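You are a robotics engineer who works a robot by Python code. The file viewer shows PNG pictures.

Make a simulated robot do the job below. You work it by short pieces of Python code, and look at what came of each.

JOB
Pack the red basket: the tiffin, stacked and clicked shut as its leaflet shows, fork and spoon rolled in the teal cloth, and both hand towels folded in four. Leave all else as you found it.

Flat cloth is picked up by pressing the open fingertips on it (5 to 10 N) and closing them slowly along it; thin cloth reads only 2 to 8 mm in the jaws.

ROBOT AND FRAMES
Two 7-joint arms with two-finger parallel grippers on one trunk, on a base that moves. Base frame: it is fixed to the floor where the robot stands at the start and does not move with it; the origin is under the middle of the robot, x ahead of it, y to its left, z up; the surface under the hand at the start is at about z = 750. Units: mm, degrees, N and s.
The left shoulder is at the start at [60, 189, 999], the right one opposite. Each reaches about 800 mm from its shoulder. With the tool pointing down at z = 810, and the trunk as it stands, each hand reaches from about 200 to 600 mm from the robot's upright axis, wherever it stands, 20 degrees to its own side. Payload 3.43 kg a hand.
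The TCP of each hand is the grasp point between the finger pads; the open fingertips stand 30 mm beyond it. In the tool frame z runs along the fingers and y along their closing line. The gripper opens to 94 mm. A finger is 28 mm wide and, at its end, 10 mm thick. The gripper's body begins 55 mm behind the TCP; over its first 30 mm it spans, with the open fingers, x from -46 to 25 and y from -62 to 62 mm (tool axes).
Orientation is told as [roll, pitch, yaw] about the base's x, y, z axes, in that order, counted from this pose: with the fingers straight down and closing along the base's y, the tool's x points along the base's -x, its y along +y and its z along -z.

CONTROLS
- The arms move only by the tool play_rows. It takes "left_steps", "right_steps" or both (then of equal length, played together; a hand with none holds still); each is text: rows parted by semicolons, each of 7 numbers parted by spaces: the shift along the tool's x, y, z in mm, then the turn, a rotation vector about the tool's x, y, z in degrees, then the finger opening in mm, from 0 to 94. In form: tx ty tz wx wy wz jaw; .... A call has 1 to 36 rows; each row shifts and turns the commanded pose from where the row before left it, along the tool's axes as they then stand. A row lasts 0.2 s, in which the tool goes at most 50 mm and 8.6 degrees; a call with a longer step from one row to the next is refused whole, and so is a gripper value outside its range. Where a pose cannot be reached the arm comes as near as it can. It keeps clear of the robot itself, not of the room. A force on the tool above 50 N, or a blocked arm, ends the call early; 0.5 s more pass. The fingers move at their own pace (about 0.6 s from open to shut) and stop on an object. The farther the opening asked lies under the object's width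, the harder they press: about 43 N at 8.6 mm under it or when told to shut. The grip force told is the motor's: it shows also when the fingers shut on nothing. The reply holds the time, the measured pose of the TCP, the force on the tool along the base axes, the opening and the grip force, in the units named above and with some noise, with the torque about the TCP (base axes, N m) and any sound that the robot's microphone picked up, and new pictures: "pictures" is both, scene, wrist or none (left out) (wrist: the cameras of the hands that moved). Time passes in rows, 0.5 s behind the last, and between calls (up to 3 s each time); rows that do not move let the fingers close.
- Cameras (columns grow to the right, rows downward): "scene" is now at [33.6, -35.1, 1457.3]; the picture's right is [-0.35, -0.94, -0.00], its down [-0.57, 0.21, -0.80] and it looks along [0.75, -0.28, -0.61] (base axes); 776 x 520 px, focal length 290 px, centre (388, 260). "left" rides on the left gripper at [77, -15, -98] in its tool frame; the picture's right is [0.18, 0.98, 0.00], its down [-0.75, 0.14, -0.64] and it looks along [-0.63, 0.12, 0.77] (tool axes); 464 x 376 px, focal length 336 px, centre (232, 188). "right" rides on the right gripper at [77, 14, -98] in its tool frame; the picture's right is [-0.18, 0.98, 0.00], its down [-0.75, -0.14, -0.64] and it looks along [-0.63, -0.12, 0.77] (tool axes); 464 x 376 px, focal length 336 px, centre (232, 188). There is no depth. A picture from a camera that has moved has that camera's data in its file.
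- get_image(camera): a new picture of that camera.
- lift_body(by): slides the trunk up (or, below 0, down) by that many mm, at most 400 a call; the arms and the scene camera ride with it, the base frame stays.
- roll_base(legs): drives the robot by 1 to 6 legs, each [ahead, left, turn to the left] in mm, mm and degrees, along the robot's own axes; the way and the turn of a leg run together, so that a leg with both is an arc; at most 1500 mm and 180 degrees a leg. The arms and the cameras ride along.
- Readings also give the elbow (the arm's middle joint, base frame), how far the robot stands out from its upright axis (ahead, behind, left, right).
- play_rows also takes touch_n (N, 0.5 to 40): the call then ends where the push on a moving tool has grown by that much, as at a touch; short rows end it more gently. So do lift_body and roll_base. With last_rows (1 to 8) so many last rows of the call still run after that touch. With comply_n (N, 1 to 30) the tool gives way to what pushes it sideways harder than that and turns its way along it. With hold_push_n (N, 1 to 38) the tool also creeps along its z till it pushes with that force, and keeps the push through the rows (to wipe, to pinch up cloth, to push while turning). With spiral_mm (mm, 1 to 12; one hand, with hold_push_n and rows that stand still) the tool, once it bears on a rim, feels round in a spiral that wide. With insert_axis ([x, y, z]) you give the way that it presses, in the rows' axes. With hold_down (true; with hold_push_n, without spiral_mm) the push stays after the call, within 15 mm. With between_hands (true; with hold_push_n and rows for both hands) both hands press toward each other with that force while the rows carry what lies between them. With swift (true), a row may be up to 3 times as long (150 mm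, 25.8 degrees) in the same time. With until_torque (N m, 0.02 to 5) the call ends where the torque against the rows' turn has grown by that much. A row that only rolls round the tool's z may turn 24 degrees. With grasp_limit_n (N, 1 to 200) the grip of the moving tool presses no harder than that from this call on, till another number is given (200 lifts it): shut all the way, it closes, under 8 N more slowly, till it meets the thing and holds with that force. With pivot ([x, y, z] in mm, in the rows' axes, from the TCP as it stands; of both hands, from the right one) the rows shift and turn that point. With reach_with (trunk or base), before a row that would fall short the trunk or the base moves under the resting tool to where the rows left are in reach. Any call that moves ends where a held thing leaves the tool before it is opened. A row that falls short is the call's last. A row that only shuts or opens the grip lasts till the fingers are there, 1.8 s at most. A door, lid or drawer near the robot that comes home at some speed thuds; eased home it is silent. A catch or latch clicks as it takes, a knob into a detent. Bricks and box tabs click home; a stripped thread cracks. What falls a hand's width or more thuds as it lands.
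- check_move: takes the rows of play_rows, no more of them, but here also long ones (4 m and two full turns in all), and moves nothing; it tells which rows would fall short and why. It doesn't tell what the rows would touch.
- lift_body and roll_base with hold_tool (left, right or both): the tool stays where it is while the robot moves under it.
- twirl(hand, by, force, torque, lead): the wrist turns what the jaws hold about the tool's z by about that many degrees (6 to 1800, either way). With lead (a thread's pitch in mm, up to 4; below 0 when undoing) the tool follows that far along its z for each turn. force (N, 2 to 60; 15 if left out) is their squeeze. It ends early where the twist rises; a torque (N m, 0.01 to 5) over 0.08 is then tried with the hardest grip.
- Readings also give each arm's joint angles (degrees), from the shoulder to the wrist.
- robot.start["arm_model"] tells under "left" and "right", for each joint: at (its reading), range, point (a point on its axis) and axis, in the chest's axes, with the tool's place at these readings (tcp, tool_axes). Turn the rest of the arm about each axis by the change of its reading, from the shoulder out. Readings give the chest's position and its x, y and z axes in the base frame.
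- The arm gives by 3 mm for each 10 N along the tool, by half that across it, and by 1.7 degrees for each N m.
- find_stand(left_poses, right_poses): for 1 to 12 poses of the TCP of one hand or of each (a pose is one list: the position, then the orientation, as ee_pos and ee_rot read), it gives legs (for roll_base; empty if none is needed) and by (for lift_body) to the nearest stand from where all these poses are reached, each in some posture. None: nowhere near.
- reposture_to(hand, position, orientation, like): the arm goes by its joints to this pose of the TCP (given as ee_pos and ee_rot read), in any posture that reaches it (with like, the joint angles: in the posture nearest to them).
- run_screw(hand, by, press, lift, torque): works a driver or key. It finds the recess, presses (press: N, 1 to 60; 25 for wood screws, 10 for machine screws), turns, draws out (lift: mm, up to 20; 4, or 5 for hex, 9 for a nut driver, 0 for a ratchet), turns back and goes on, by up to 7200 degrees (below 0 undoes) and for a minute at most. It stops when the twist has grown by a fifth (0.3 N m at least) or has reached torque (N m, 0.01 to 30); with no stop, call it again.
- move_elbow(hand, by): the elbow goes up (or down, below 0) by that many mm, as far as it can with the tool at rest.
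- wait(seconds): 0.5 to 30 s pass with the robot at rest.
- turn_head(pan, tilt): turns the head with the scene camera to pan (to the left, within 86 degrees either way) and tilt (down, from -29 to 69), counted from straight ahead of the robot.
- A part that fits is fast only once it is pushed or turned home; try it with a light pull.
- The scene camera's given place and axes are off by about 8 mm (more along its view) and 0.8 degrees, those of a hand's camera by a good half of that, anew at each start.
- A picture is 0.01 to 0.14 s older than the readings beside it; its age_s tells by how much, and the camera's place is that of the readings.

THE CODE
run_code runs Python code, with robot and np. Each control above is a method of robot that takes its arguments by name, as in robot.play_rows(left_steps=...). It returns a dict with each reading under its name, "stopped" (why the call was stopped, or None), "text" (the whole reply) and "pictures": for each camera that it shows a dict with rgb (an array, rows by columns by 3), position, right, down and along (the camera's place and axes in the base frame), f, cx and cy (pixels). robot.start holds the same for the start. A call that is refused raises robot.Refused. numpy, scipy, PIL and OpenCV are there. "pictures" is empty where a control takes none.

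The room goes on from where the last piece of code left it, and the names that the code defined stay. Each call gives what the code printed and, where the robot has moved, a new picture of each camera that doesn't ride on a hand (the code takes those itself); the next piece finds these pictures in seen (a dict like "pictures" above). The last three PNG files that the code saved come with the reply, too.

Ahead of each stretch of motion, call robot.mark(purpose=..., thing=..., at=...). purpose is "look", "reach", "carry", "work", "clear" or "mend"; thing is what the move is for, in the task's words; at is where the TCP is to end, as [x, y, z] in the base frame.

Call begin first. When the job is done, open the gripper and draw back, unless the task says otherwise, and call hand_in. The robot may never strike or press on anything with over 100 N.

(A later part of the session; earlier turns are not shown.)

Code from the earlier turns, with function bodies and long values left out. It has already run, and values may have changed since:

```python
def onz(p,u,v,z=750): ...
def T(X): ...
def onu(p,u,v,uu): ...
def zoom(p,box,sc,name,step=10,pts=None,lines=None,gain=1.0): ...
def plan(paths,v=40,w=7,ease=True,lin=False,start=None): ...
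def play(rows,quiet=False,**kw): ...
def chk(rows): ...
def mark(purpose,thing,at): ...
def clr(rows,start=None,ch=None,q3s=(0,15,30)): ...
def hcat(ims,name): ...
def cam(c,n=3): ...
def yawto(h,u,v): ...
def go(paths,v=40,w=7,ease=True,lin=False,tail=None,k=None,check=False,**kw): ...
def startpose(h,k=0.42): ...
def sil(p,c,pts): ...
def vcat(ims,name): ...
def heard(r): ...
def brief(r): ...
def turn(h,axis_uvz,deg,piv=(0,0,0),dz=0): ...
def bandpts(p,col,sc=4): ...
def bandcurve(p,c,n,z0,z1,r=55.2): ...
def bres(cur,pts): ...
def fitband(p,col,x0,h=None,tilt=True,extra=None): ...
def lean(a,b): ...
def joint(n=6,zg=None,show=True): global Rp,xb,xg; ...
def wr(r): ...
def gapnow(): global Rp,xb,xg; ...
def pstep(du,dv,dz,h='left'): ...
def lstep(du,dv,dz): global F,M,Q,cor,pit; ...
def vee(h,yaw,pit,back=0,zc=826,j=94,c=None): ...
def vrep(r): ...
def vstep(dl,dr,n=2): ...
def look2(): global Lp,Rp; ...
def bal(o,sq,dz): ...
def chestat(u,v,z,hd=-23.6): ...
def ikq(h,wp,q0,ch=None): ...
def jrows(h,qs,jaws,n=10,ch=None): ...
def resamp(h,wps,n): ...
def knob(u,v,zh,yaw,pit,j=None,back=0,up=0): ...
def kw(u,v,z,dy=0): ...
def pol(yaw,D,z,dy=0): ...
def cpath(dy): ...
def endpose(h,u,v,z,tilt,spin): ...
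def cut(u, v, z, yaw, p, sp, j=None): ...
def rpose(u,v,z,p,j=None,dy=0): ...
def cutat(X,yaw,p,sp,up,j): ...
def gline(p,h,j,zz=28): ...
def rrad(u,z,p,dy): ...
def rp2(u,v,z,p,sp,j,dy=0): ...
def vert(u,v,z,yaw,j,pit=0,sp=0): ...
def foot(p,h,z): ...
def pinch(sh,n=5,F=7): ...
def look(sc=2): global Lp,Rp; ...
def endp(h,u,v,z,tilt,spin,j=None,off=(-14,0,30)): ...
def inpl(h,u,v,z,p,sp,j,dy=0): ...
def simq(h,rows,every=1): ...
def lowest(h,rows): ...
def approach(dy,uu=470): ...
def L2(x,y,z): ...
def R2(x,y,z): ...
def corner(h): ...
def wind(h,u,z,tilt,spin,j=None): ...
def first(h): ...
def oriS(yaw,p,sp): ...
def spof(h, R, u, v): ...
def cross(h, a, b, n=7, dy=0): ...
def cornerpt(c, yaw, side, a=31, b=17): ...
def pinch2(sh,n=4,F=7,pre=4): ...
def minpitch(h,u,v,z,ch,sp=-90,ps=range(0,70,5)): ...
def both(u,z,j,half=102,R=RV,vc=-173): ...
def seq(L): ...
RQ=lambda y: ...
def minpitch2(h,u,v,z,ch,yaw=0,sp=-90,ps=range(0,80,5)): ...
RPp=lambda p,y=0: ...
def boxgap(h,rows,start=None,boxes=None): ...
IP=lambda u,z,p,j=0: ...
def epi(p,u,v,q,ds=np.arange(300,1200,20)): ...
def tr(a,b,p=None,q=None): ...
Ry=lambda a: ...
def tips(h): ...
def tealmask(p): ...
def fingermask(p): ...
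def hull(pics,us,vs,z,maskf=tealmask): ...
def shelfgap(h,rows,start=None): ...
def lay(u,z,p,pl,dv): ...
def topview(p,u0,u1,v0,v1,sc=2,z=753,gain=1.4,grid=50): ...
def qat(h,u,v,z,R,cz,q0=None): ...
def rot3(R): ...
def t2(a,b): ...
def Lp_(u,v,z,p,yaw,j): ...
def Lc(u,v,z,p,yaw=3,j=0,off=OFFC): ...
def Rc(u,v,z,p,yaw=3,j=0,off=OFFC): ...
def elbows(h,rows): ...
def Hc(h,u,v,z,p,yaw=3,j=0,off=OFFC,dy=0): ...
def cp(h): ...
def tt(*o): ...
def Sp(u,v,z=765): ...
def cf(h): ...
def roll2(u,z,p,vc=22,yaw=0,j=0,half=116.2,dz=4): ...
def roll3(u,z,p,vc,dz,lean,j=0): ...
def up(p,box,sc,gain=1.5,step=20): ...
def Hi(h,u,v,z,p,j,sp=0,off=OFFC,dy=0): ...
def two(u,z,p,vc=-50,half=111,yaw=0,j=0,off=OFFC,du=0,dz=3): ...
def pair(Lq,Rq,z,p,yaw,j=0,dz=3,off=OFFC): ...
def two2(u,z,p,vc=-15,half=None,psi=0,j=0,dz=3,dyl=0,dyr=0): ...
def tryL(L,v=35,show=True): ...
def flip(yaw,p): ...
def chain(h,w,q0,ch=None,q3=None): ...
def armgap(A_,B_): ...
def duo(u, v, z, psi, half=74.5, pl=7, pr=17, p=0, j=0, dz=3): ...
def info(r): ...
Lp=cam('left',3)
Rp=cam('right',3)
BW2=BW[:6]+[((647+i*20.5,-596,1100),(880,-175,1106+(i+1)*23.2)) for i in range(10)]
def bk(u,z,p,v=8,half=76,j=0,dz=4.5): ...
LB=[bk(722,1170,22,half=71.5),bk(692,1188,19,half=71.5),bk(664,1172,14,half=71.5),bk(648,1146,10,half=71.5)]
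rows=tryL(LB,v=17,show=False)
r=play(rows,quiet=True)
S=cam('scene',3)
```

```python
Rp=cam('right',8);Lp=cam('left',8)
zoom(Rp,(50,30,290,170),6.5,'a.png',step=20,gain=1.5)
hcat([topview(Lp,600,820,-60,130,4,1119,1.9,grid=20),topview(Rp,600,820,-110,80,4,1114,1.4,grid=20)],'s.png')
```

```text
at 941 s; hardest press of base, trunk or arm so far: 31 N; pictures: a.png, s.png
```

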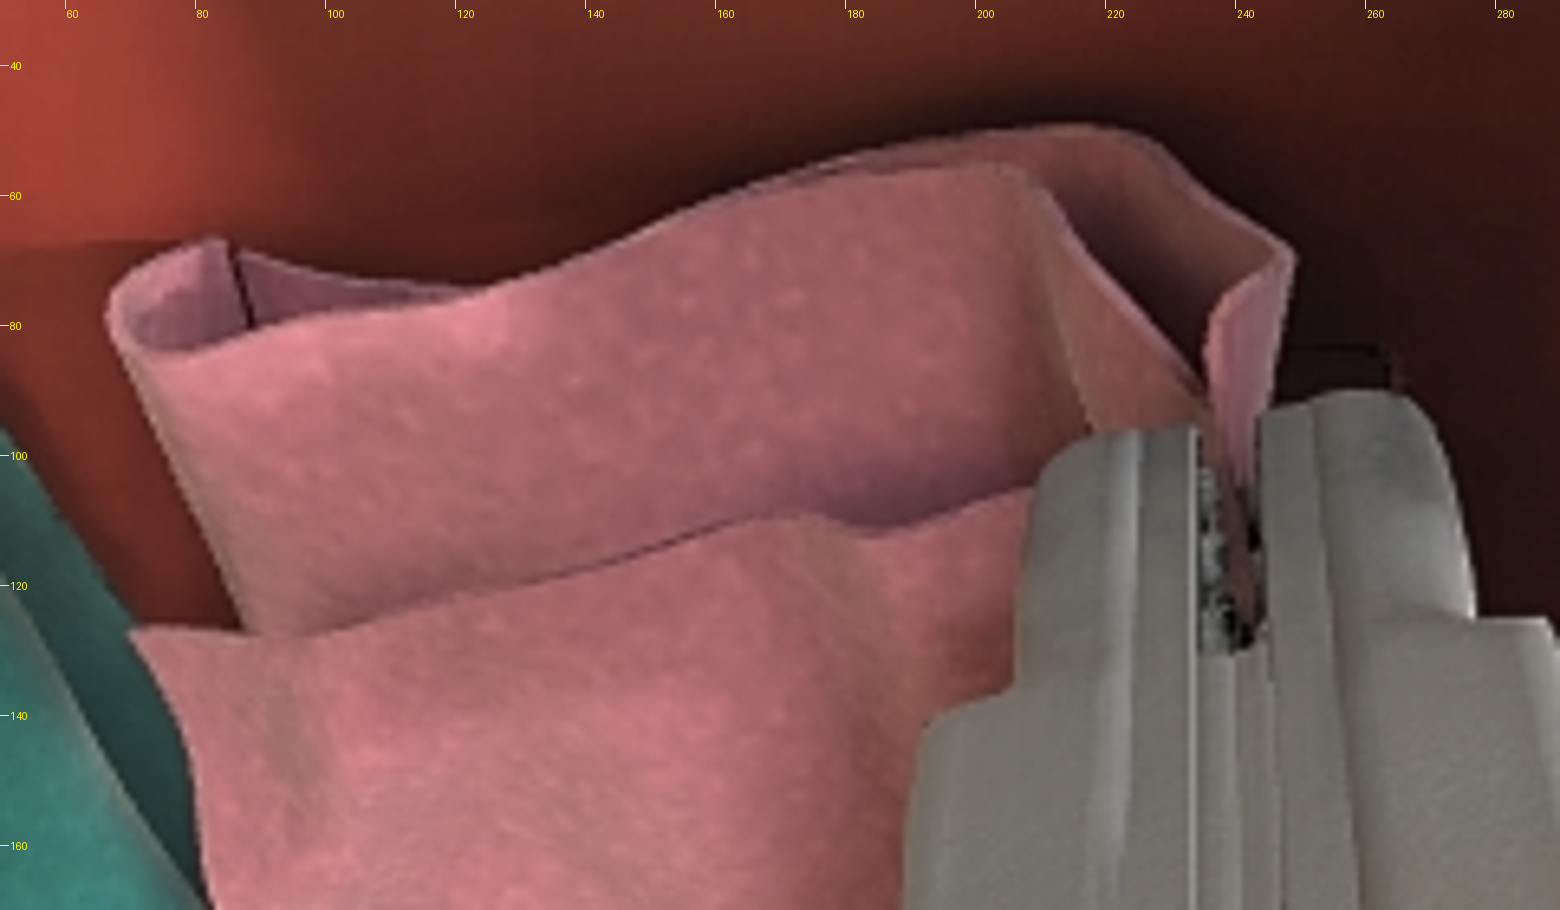

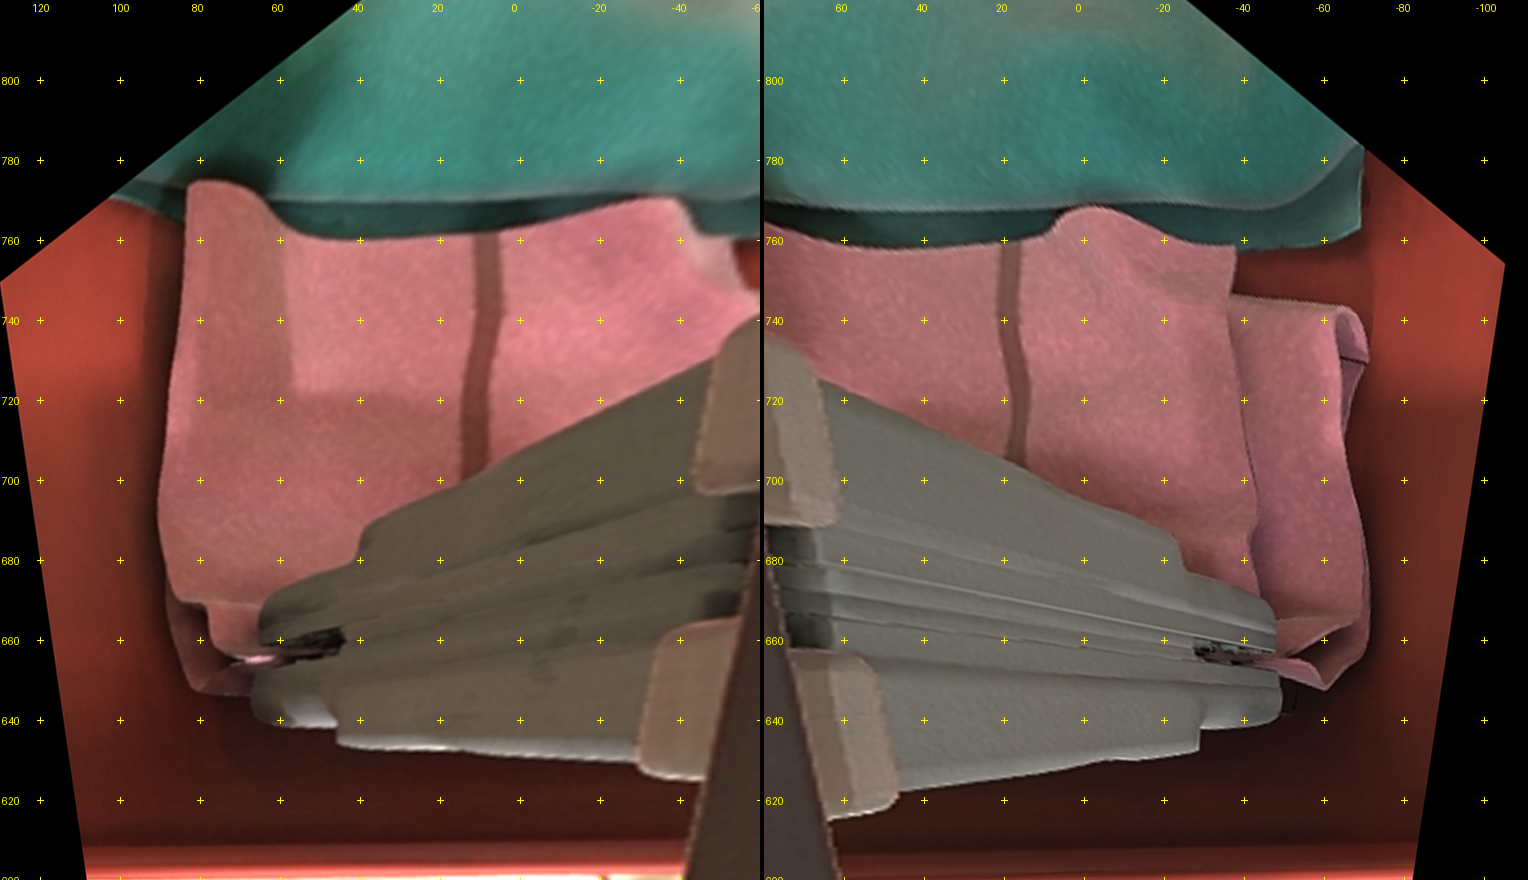

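```python
H=71.5
st={h:startpose(h) for h in('left','right')}
L1=[bk(648,1230,18,half=H),bk(628,1303,22,half=H),bk(578,1300,19,half=H),bk(572,1240,14,half=H)]
L2=[bk(628,1218,17,half=H),bk(655,1182,15,half=H),bk(670,1145,14,half=H),bk(705,1128,18,half=H),bk(750,1122,23,half=H)]
rows=tryL(L1+L2,v=[30,28,25,22,22,20,18,16,12])
for h in rows: boxgap(h,rows[h],boxes=BW2)
mark('mend','pink hand towel',(565,8,1270))
r=go(seq(L1),v=[30,28,25,22],check=True,quiet=True);brief(r);info(r)
look();S=cam('scene',2);zoom(S,(320,190,450,310),8,'s.png',step=10,gain=1.5)
```

```text
25 every row is in reach
left [[0, 49, -80], [0, 48, -79], [-1, 47, -79], [-1, 48, -79], [-1, 51, -79], [-1, 51, -79], [-1, 50, -78], [-1, 49, -77], [-1, 49, -77], [-1, 47, -77], [-1, 46, -77], [-1, 44, -78], [-1, 44, -78], [-1, 44, -79], [-1, 45, -79], [-1, 46, -79], [-1, 46, -79], [-1, 45, -79], [-1, 45, -80], [-1, 44, -80], [-1, 43, -80], [-1, 43, -80], [-1, 43, -80], [-1, 44, -81], [-1, 44, -81]] [-9, 72, -16, 57, -1, 44, -81]
right [[0, 54, -73], [0, 53, -73], [0, 53, -73], [0, 53, -73], [0, 55, -73], [-1, 55, -73], [-1, 54, -72], [-1, 53, -71], [-1, 53, -71], [-1, 51, -71], [0, 50, -71], [-1, 49, -71], [-1, 49, -72], [0, 49, -73], [0, 50, -73], [0, 51, -74], [0, 51, -74], [0, 51, -74], [0, 50, -74], [0, 49, -75], [0, 49, -75], [-1, 49, -75], [-1, 50, -76], [-1, 50, -76], [-1, 50, -76]] [-14, 67, 8, 32, -1, 50, -76]
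left gap to walls [18, 29, 50, 77, 109, 128, 129, 133, 124, 98, 77, 65, 52, 43, 33, 30, 29, 28, 35, 26, 22, 24, 23, 23, 23]
right gap to walls [14, 26, 46, 73, 104, 124, 124, 129, 120, 94, 73, 61, 48, 38, 30, 28, 27, 28, 33, 21, 18, 24, 31, 24, 21]
left clear min 33 at row 0 of 12, end 123; wrist dist max 518
right clear min 29 at row 0 of 12, end 119; wrist dist max 529
  left [ 564.5   68.7 1274.7] F [ 0.5 -0.7 -0.5] Tq [0.08, 0.1, -0.01] gap 3.0 |  right [ 565.2  -53.1 1269.9] F [-0.   0.5  0. ] Tq [-0.07, -0.01, -0.03] gap 2.3 |[] 
['left_joint angles: [-12.0, 33.0, -13.0, 100.3, -0.7, 45.7, -77.4]', 'right_joint angles: [-19.1, 20.1, 20.4, 75.6, -0.7, 50.0, -70.7]', 'chest position: [28.4, -36.1, 1310.9]', 'hardest press of base, trunk or arm so far: 31 N', 'stops so far: 3, the hardest at 79 N']
[ 571.6   79.5 1245.1] [ 572.2  -63.  1239.9]
at 946 s; hardest press of base, trunk or arm so far: 31 N; pictures: scene, a.png, s.png
```

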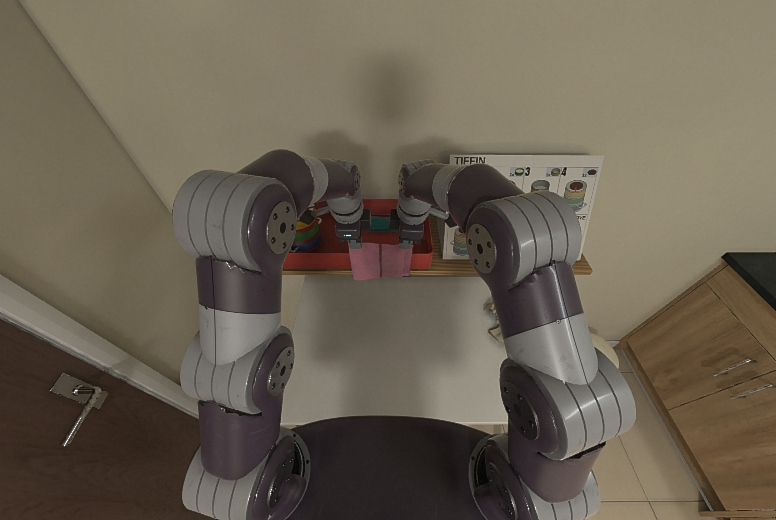

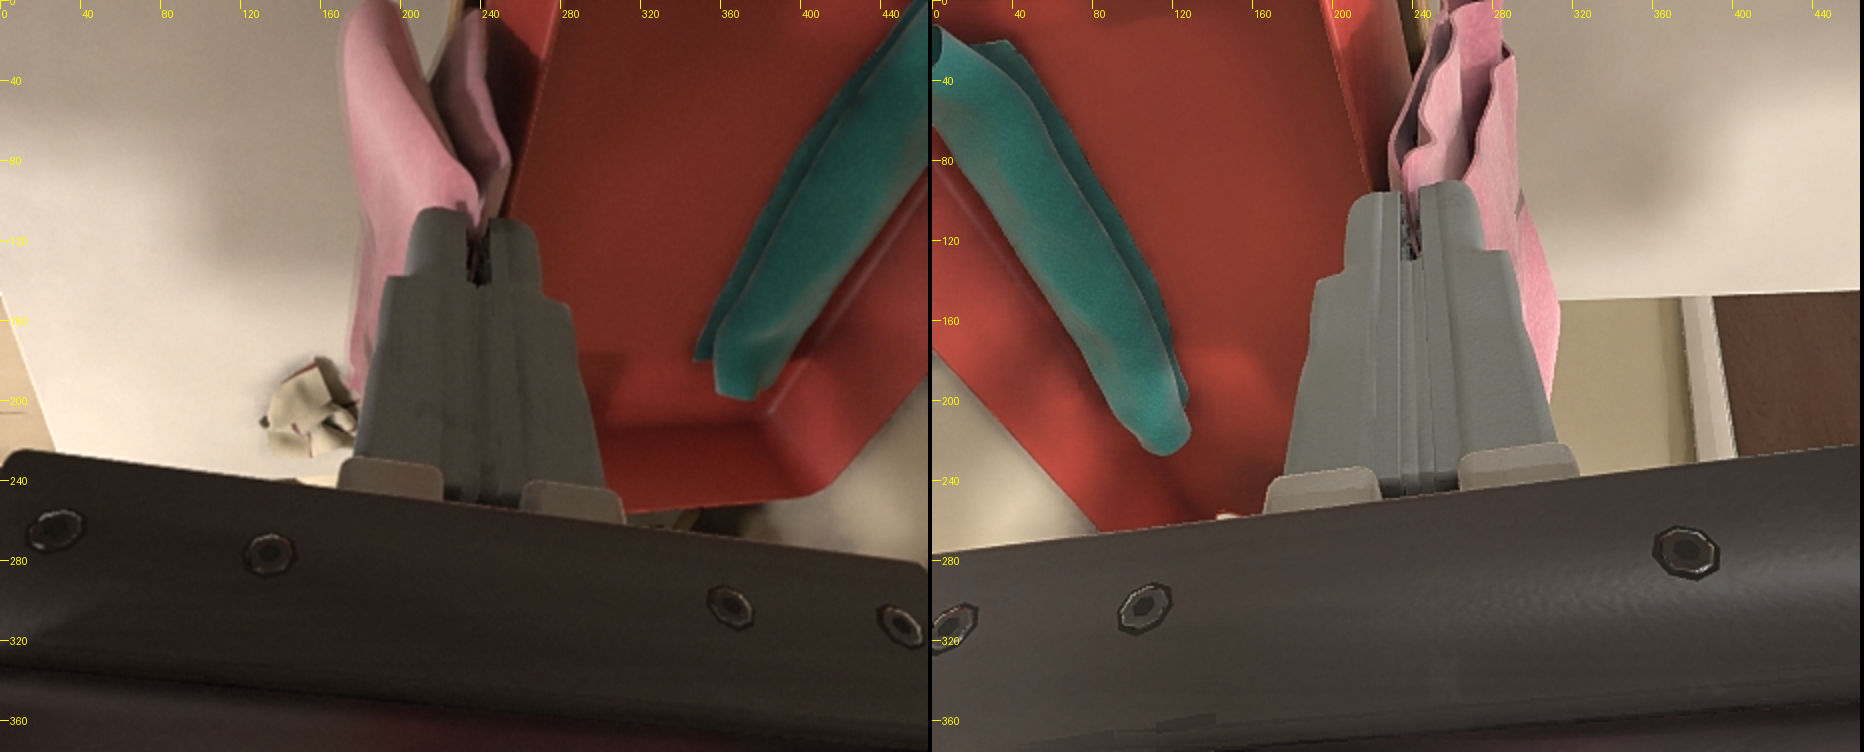

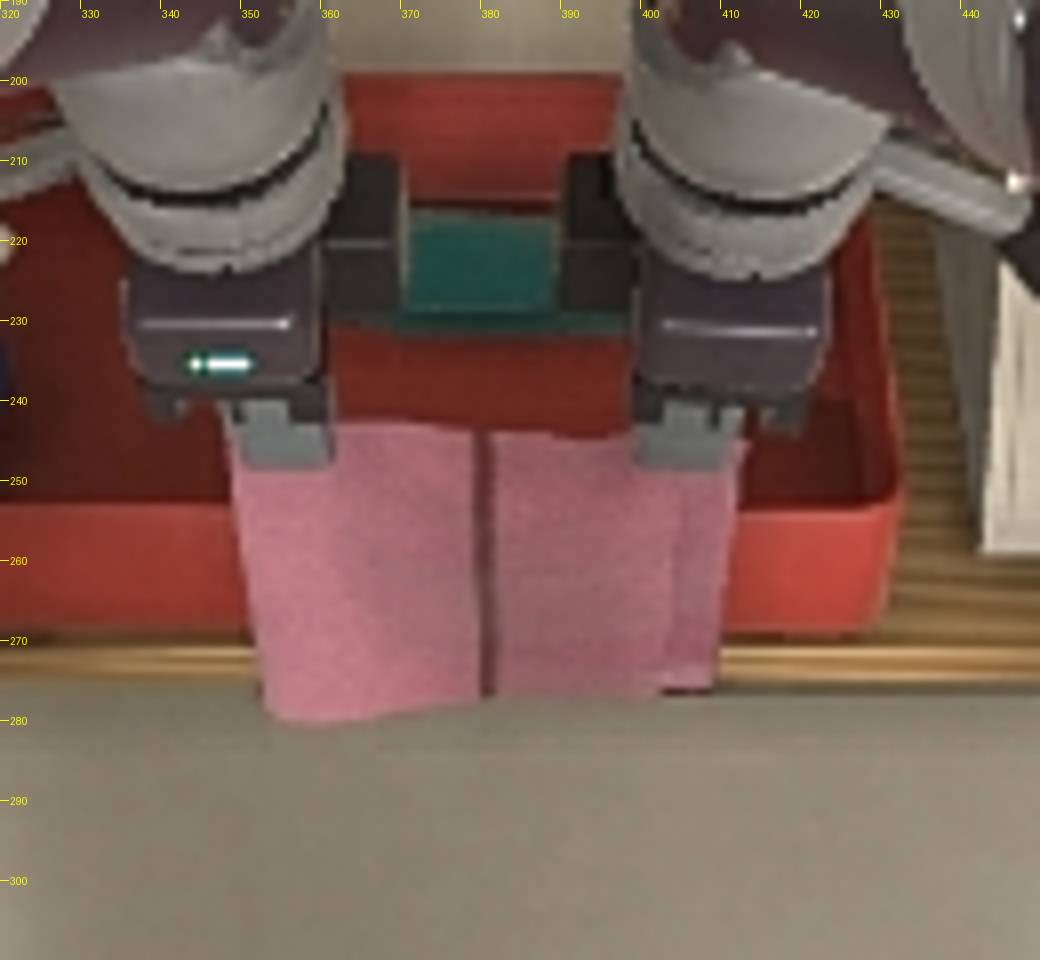

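```python
L2=[bk(600,1215,14,half=H),bk(636,1202,16,half=H),bk(658,1172,14,half=H),bk(672,1140,14,half=H),bk(708,1126,18,half=H),bk(748,1121,23,half=H)]
mark('carry','pink hand towel',(737,8,1150))
r=go(seq(L2),v=[22,20,18,16,14,10],check=True,quiet=True);brief(r);info(r)
look();hcat([topview(Lp,600,820,-60,130,4,1119,1.9,grid=20),topview(Rp,600,820,-110,80,4,1114,1.4,grid=20)],'s.png')
```

```text
left clear min -10 at row 15 of 16, end -10; wrist dist max 564
right clear min -14 at row 15 of 16, end -14; wrist dist max 577
  left [ 736.8   68.6 1154.1] F [ 0.5 -1.1 -0.1] Tq [0.11, 0.12, 0.03] gap 3.0 |  right [ 736.9  -54.3 1150. ] F [-0.7  0.8  0.7] Tq [-0.06, -0.01, -0.05] gap 2.3 |[] 
['left_joint angles: [-8.8, 69.8, -12.8, 57.1, -0.8, 42.8, -80.5]', 'right_joint angles: [-14.0, 65.4, 7.2, 35.3, -0.4, 48.8, -75.9]', 'chest position: [29.6, -36.5, 1311.0]', 'hardest press of base, trunk or arm so far: 31 N', 'stops so far: 3, the hardest at 79 N']
[ 748.5   79.  1125.9] [ 748.5  -63.6 1121.3]
at 950 s; hardest press of base, trunk or arm so far: 31 N; pictures: scene, a.png, s.png
```

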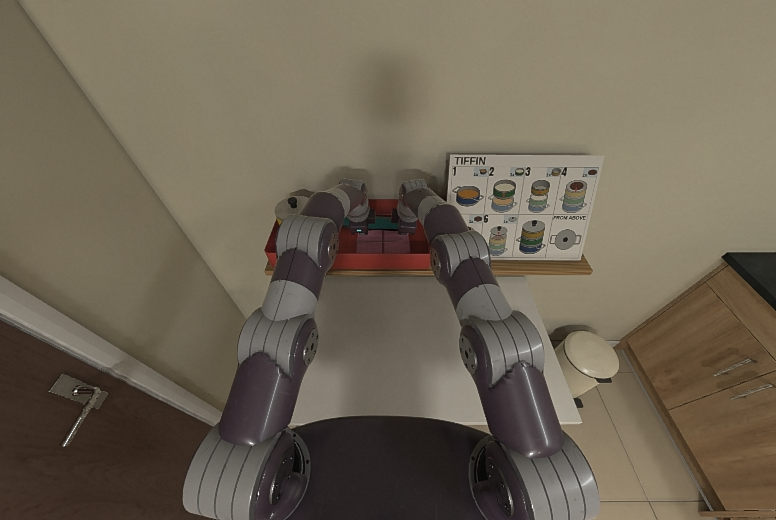

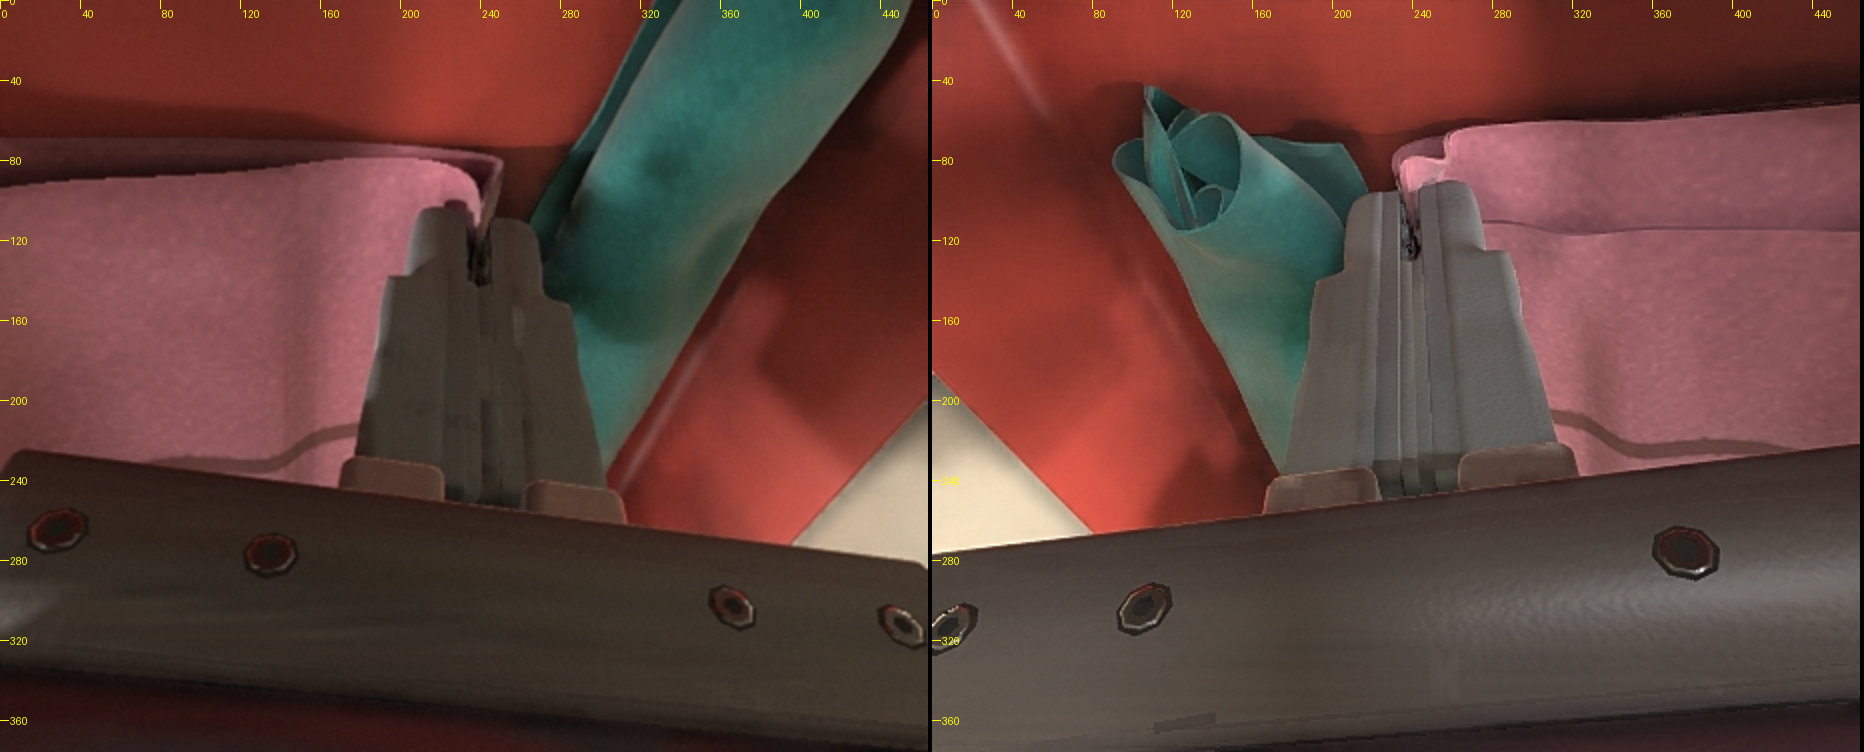

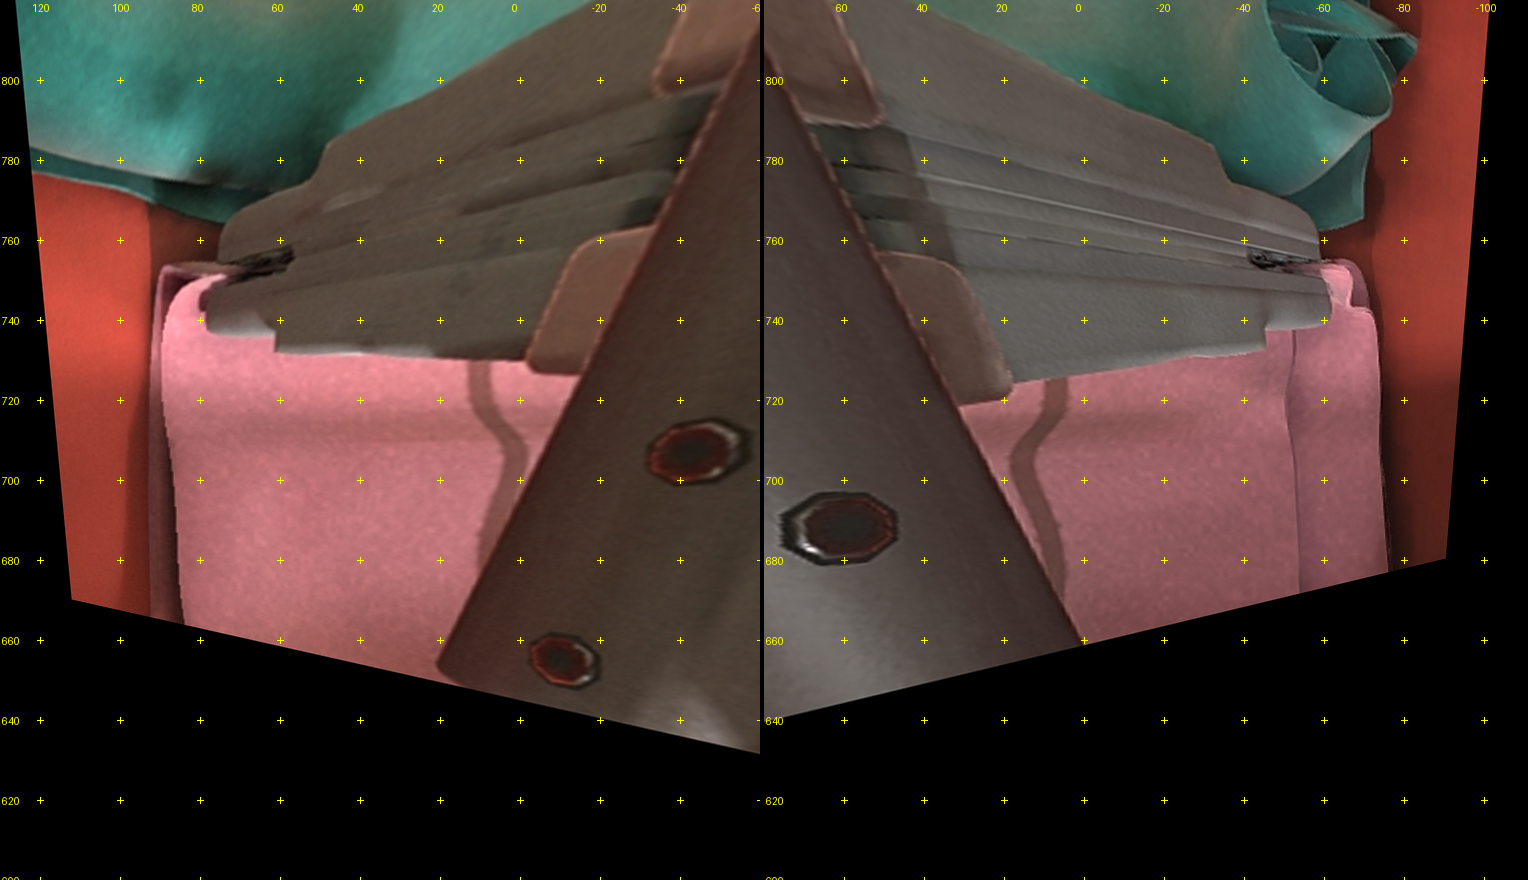

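```python
mark('clear','pink hand towel',(640,8,1270))
L3=[bk(747,1123,23,half=H,j=15),bk(746,1126,23,half=H,j=17),bk(735,1160,23,half=H,j=18),bk(690,1215,20,half=76,j=22),bk(640,1240,17,half=85,j=26)]
r=go(seq(L3),v=[2,3,20,30,30],check=True,quiet=True);brief(r);info(r)
look();S=cam('scene',3);zoom(S,(320,190,450,290),8,'b.png',step=10,gain=1.5)
hcat([topview(Lp,590,820,-90,130,3.5,1119,1.9,grid=20),topview(Rp,590,820,-110,110,3.5,1114,1.4,grid=20)],'s.png')
```

```text
left clear min -9 at row 0 of 10, end 112; wrist dist max 563
right clear min -13 at row 0 of 10, end 88; wrist dist max 575
  left [ 630.9   83.4 1273.2] F [ 0.5 -0.7 -0.2] Tq [0.06, 0.08, 0.02] gap 26.1 |  right [ 630.3  -67.5 1268.9] F [-0.1  0.6  0. ] Tq [-0.09, -0.0, -0.03] gap 25.1 |[] 
['left_joint angles: [-9.0, 41.5, -11.4, 84.2, -0.6, 48.7, -80.5]', 'right_joint angles: [-15.4, 31.4, 15.9, 63.1, -0.4, 52.4, -74.7]', 'chest position: [29.0, -36.1, 1311.1]', 'hardest press of base, trunk or arm so far: 31 N', 'stops so far: 3, the hardest at 79 N']
[ 639.6   94.3 1244.1] [ 639.   -77.3 1239.4]
at 953 s; hardest press of base, trunk or arm so far: 31 N; pictures: scene, a.png, b.png, s.png
```

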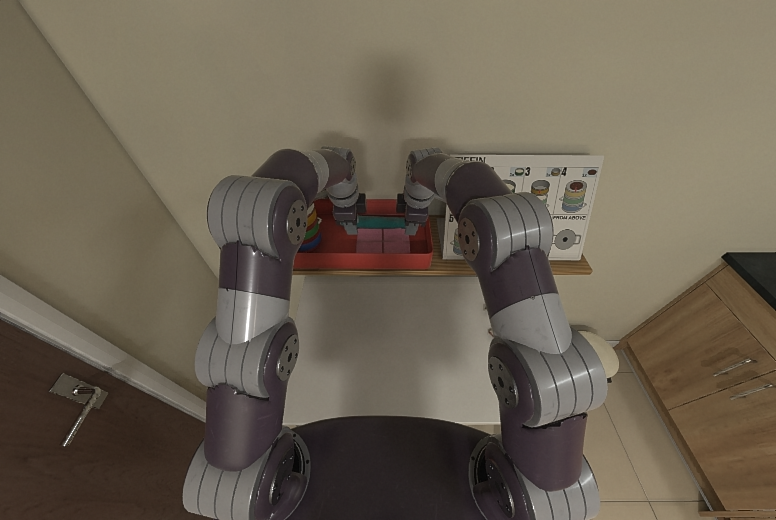

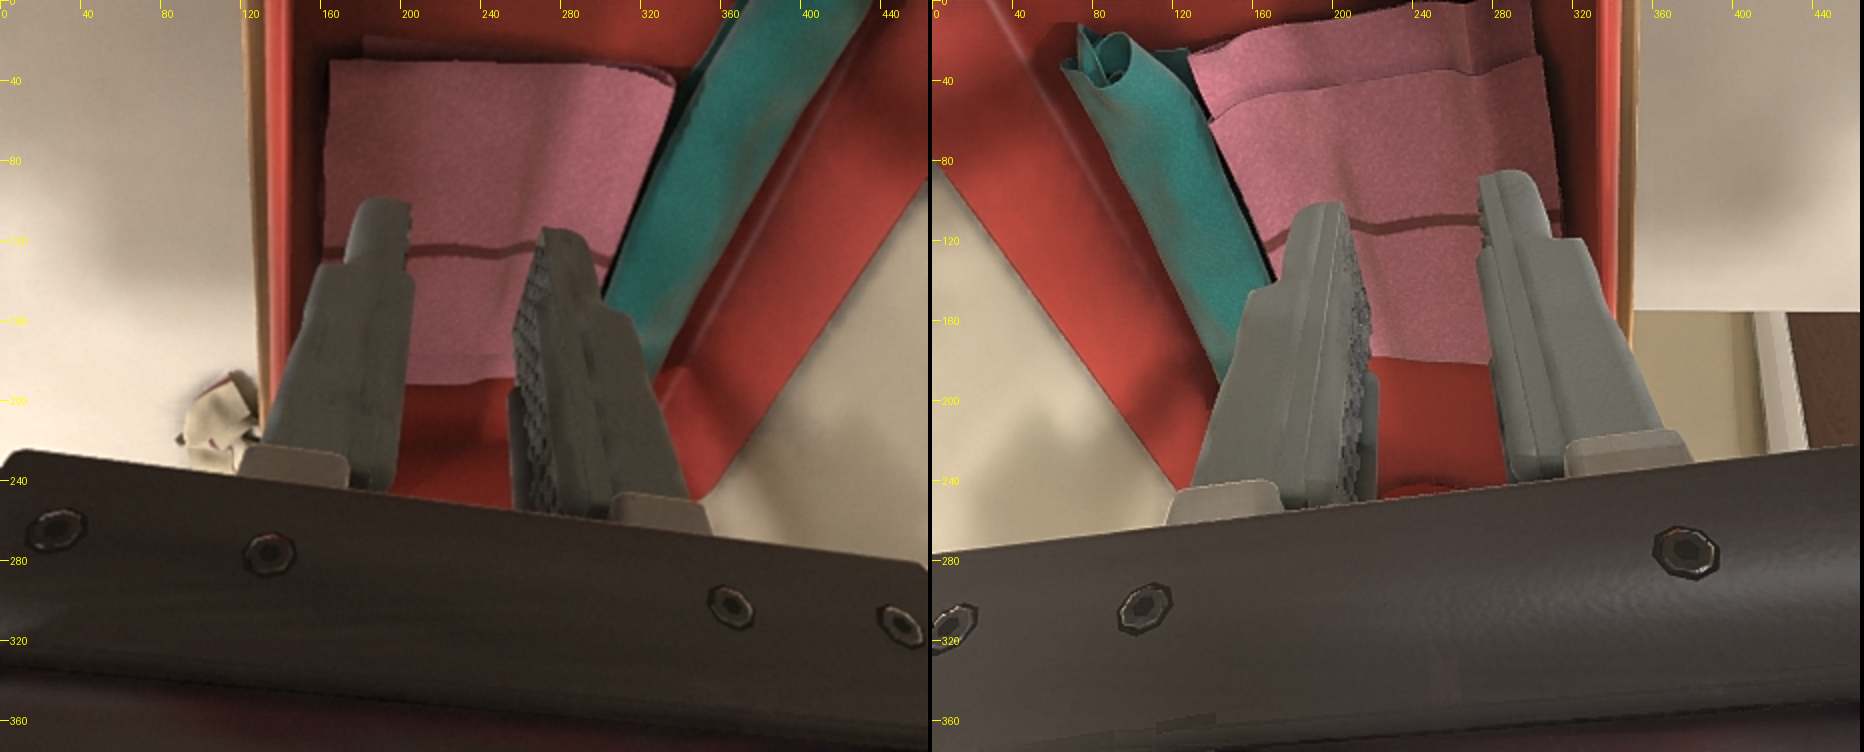

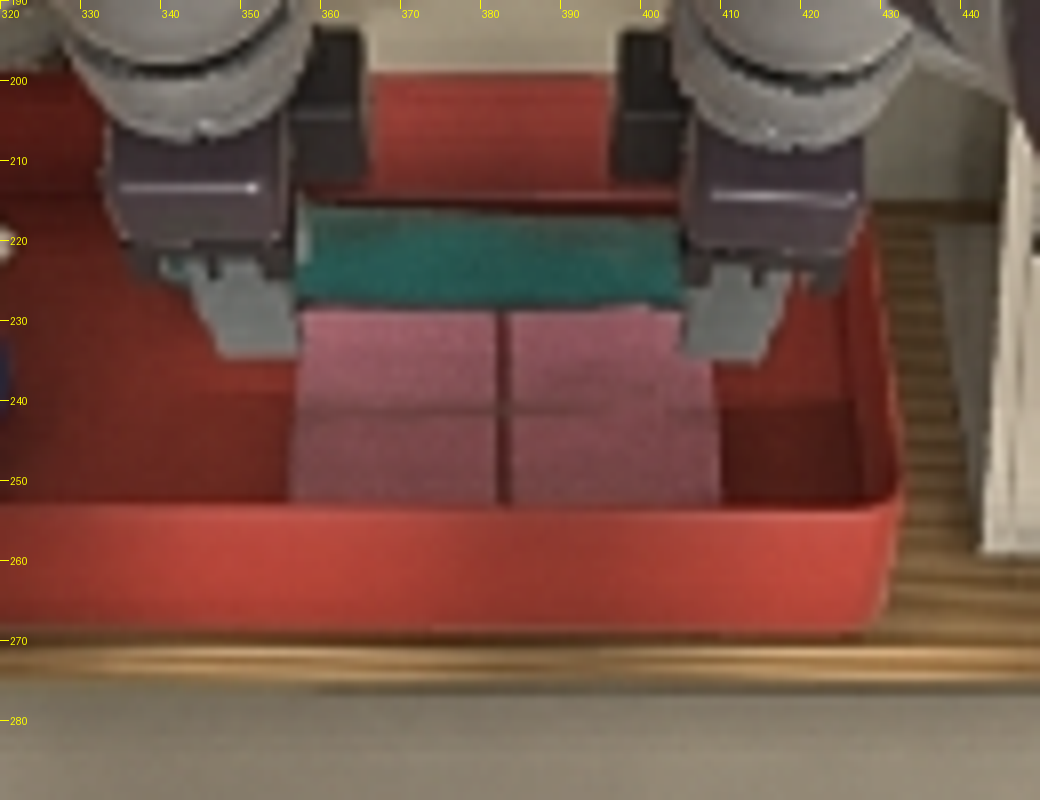

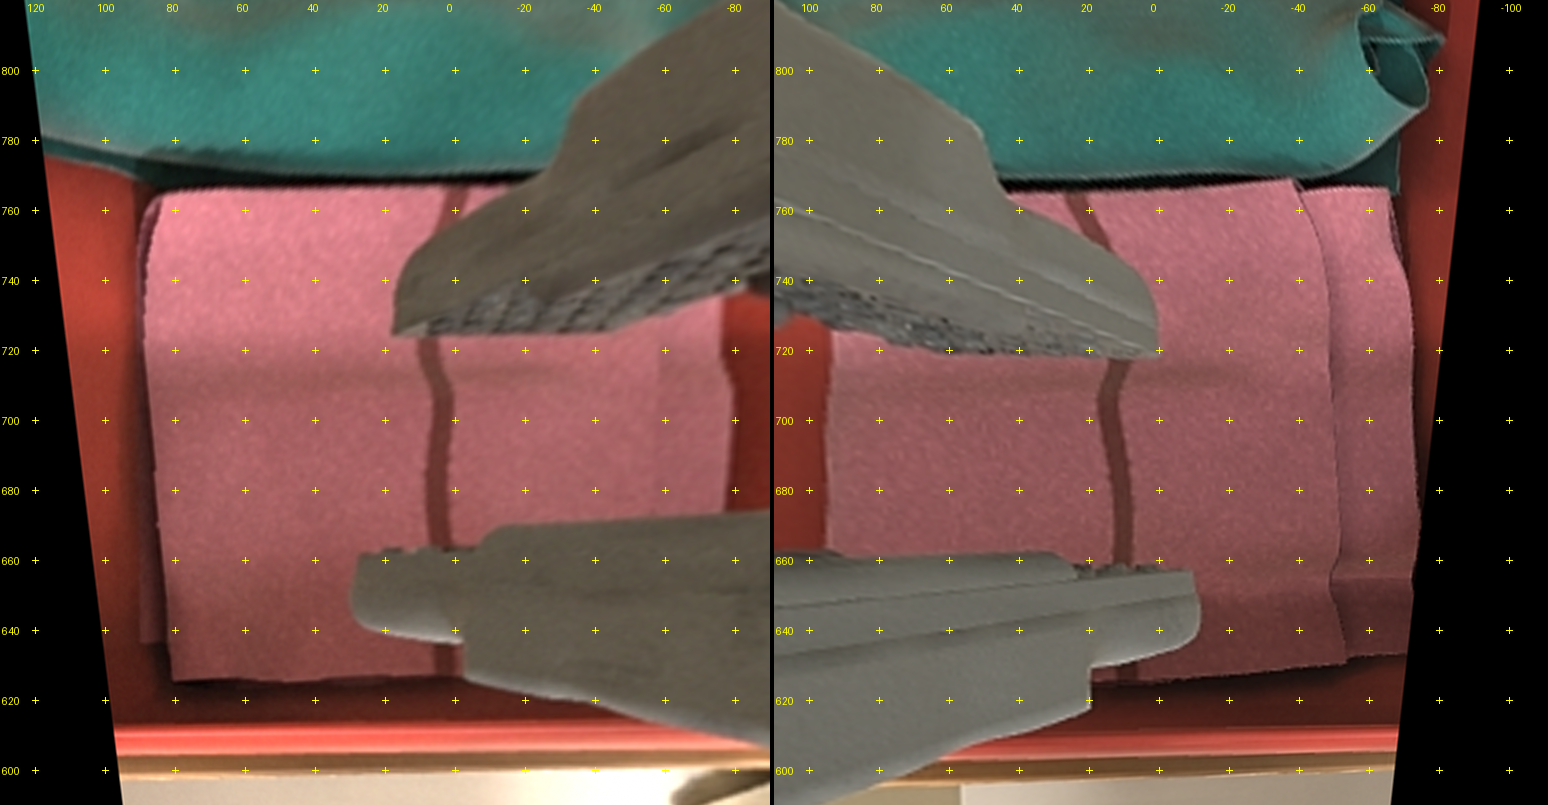

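```python
st={h:startpose(h) for h in('left','right')}
PP={'left':[Hc('left',560,100,1230,13,-75,24),Hc('left',480,100,1130,8,-45,24),Hc('left',450,90,1020,5,-20,24),Hc('left',440,80,940,4,0,24)],
    'right':[Hc('right',555,-110,1230,13,70,24),Hc('right',485,-220,1130,9,35,24),Hc('right',480,-340,1000,12,0,24),Hc('right',500,-420,880,15,-25,24)]}
rows=plan(PP,v=45,w=8,start=st)
c=chk(rows);clr(rows)
for h in rows: shelfgap(h,rows[h]);simq(h,rows[h],2)
if 'every row' in c['text']:
    mark('reach','beige hand towel',(500,-420,910))
    r=play(rows,quiet=True);brief(r);info(r)
    Rp=cam('right',4);zoom(Rp,(0,0,464,280),3.5,'a.png',step=20,gain=1.0)
    topview(Rp,480,800,-620,-330,3.5,760,1.0,grid=20).save('s.png')
```

```text
16 rows: every row is in reach
left clear min 93 at row 7 of 16, end 108; wrist dist max 489
right clear min 77 at row 11 of 16, end 84; wrist dist max 498
left gap to shelf [62, 65, 63, 61, 61, 70, 80, 68, 64, 69, 75, 75, 82, 91, 100, 105]
left [[-1, 47, -77], [-1, 43, -65], [-1, 37, -51], [-1, 28, -37], [-1, 20, -25], [-1, 13, -13], [-1, 7, -1], [-2, 2, 12]] [-14, 53, 12, 109, -1, 1, 15]
right gap to shelf [58, 63, 65, 64, 64, 77, 86, 80, 80, 81, 70, 73, 68, 64, 67, 71]
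right [[-1, 51, -71], [0, 47, -57], [-1, 40, -45], [-1, 31, -37], [0, 22, -30], [0, 13, -23], [1, 6, -16], [3, 3, -8]] [27, 55, 39, 68, 1, 3, -4]
  left [450.   79.6 970.2] F [ 0.5 -0.4 -0.1] Tq [0.03, 0.08, 0.0] gap 23.1 |  right [ 504.1 -421.3  912.5] F [-0.3  0.5  0.1] Tq [-0.07, -0.03, -0.01] gap 25.1 |[] 
['left_joint angles: [-13.7, 51.4, 15.3, 107.4, 1.7, 1.9, 12.0]', 'right_joint angles: [27.1, 54.2, 40.0, 67.5, -1.6, 3.2, -0.7]', 'chest position: [28.0, -37.6, 1310.9]', 'hardest press of base, trunk or arm so far: 31 N', 'stops so far: 3, the hardest at 79 N']
[439.9  79.1 939.5] [ 500.5 -420.   880.4]
at 958 s; hardest press of base, trunk or arm so far: 31 N; pictures: scene, a.png, s.png
```

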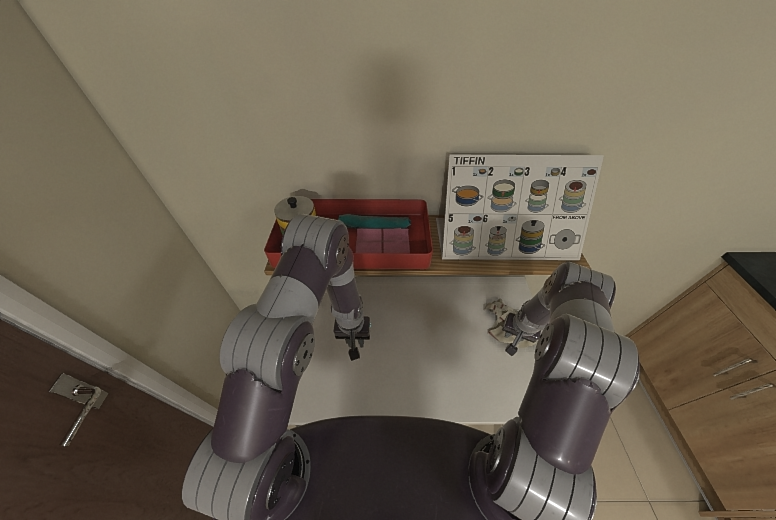

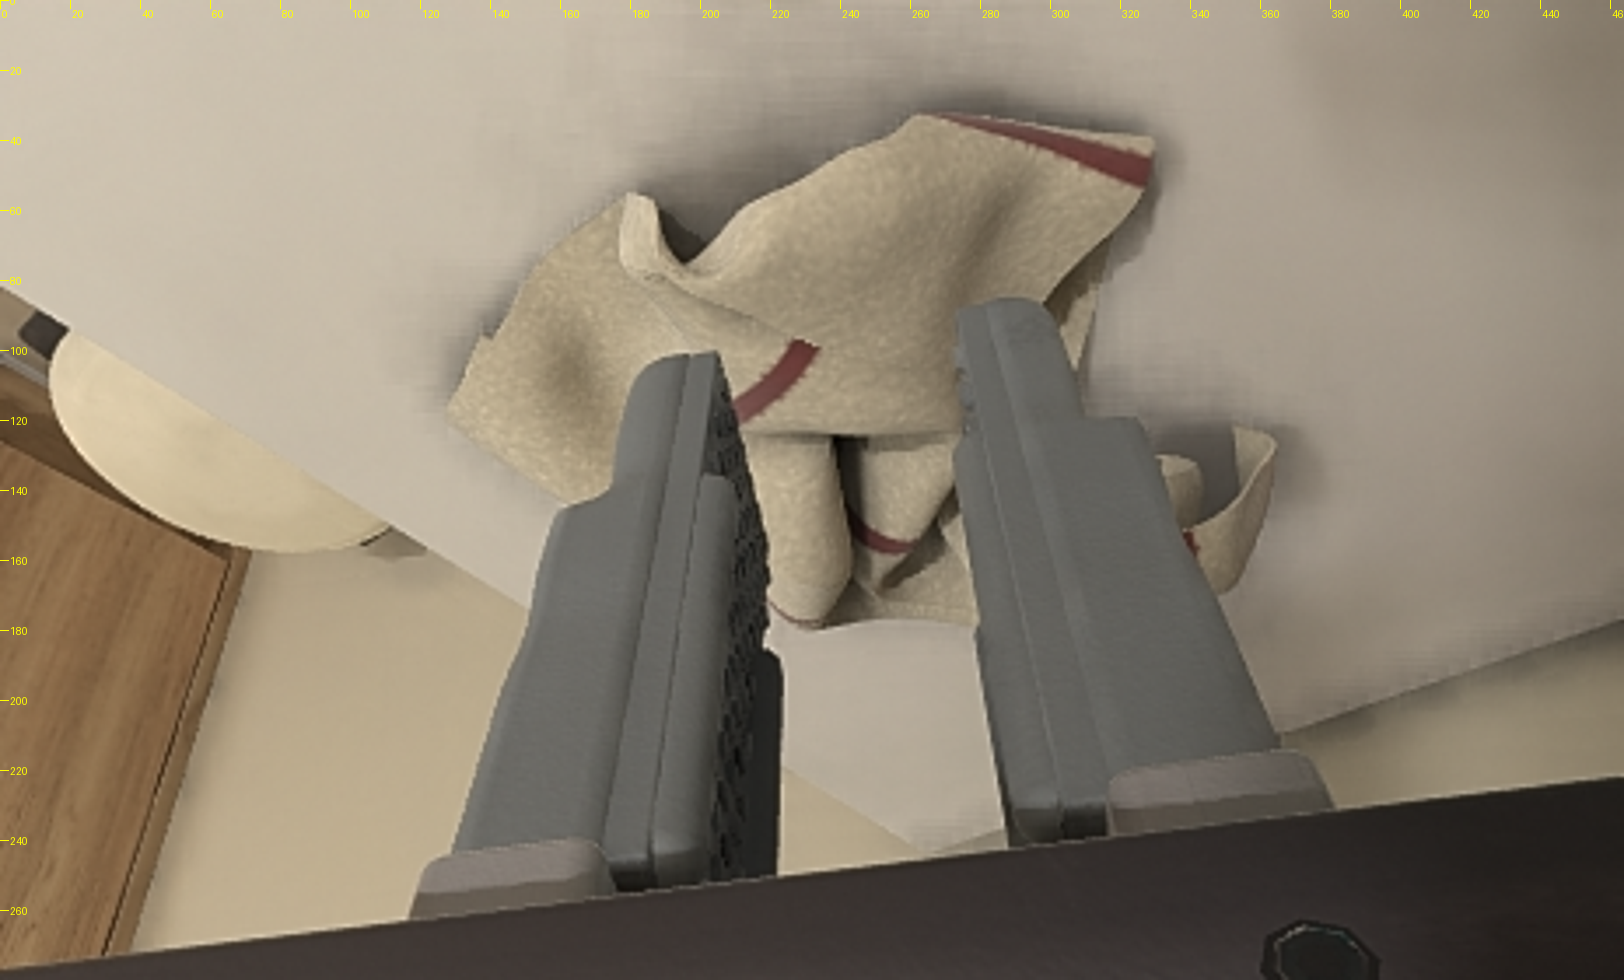

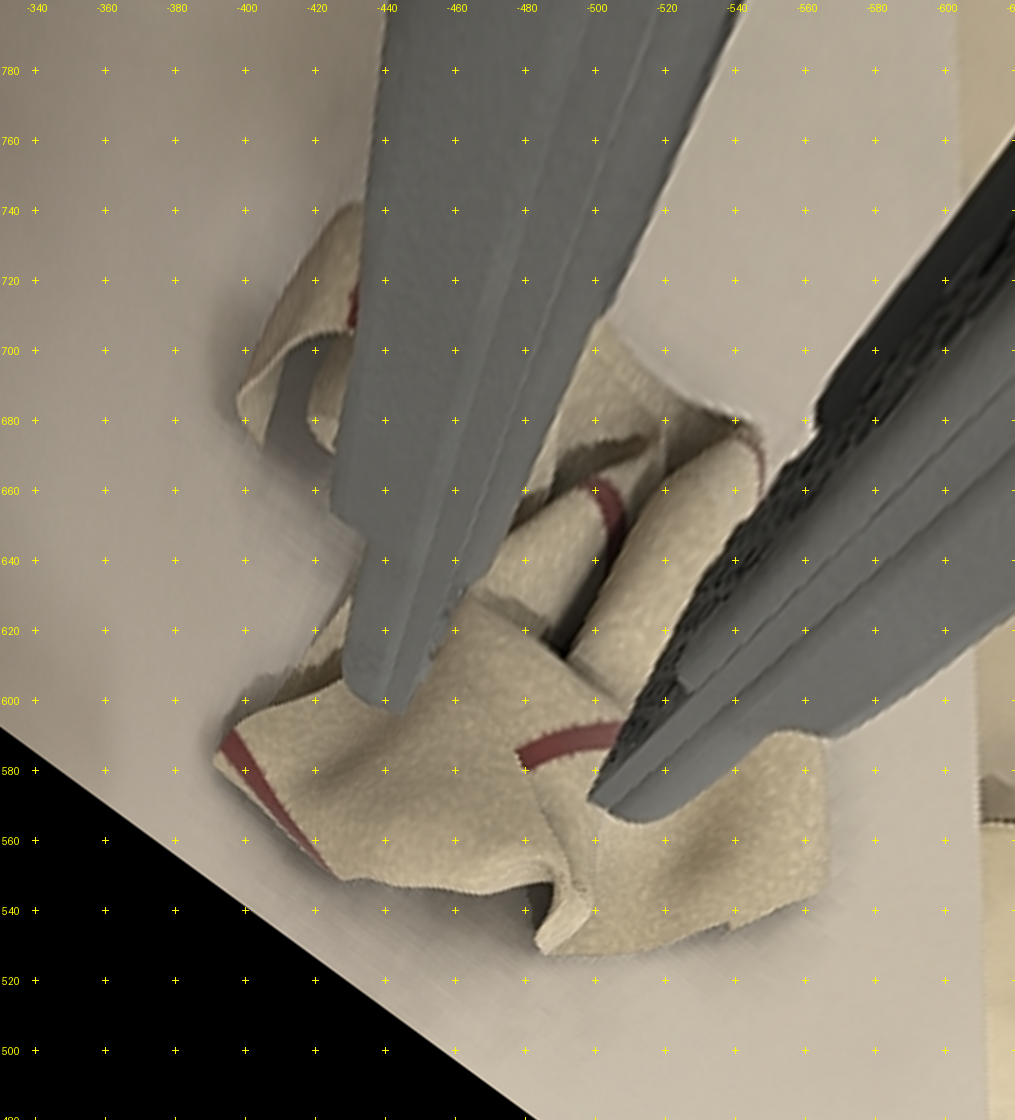

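```python
Rp0=Rp
r=go({'right':[Hc('right',522,-482,810,14,-30,34)]},v=30,check=True,quiet=True);brief(r);info(r)
Rp=cam('right',4)
hcat([zoom(Rp0,(120,20,260,130),6,None,step=10),zoom(Rp,(130,0,330,150),4.5,None,step=10)],'a.png')
zoom(Rp,(0,0,464,280),3.5,'s.png',step=20,gain=1.0)
```

```text
right clear min 74 at row 4 of 5, end 74; wrist dist max 530
  left [449.9  79.6 970.3] F [ 0.4 -0.4 -0.2] Tq [0.02, 0.06, 0.0] gap 23.1 |  right [ 525.3 -484.4  842.6] F [-0.2  0.5 -0.1] Tq [-0.08, -0.01, -0.01] gap 33.3 |[] 
['left_joint angles: [-13.6, 51.4, 15.3, 107.5, 1.3, 1.8, 12.4]', 'right_joint angles: [32.5, 78.5, 27.4, 46.1, 0.7, 14.0, -3.4]', 'chest position: [27.9, -38.0, 1310.9]', 'hardest press of base, trunk or arm so far: 31 N', 'stops so far: 3, the hardest at 79 N']
[439.9  79.1 939.6] [ 521.2 -482.4  810.6]
at 959 s; hardest press of base, trunk or arm so far: 31 N; pictures: scene, a.png, s.png
```

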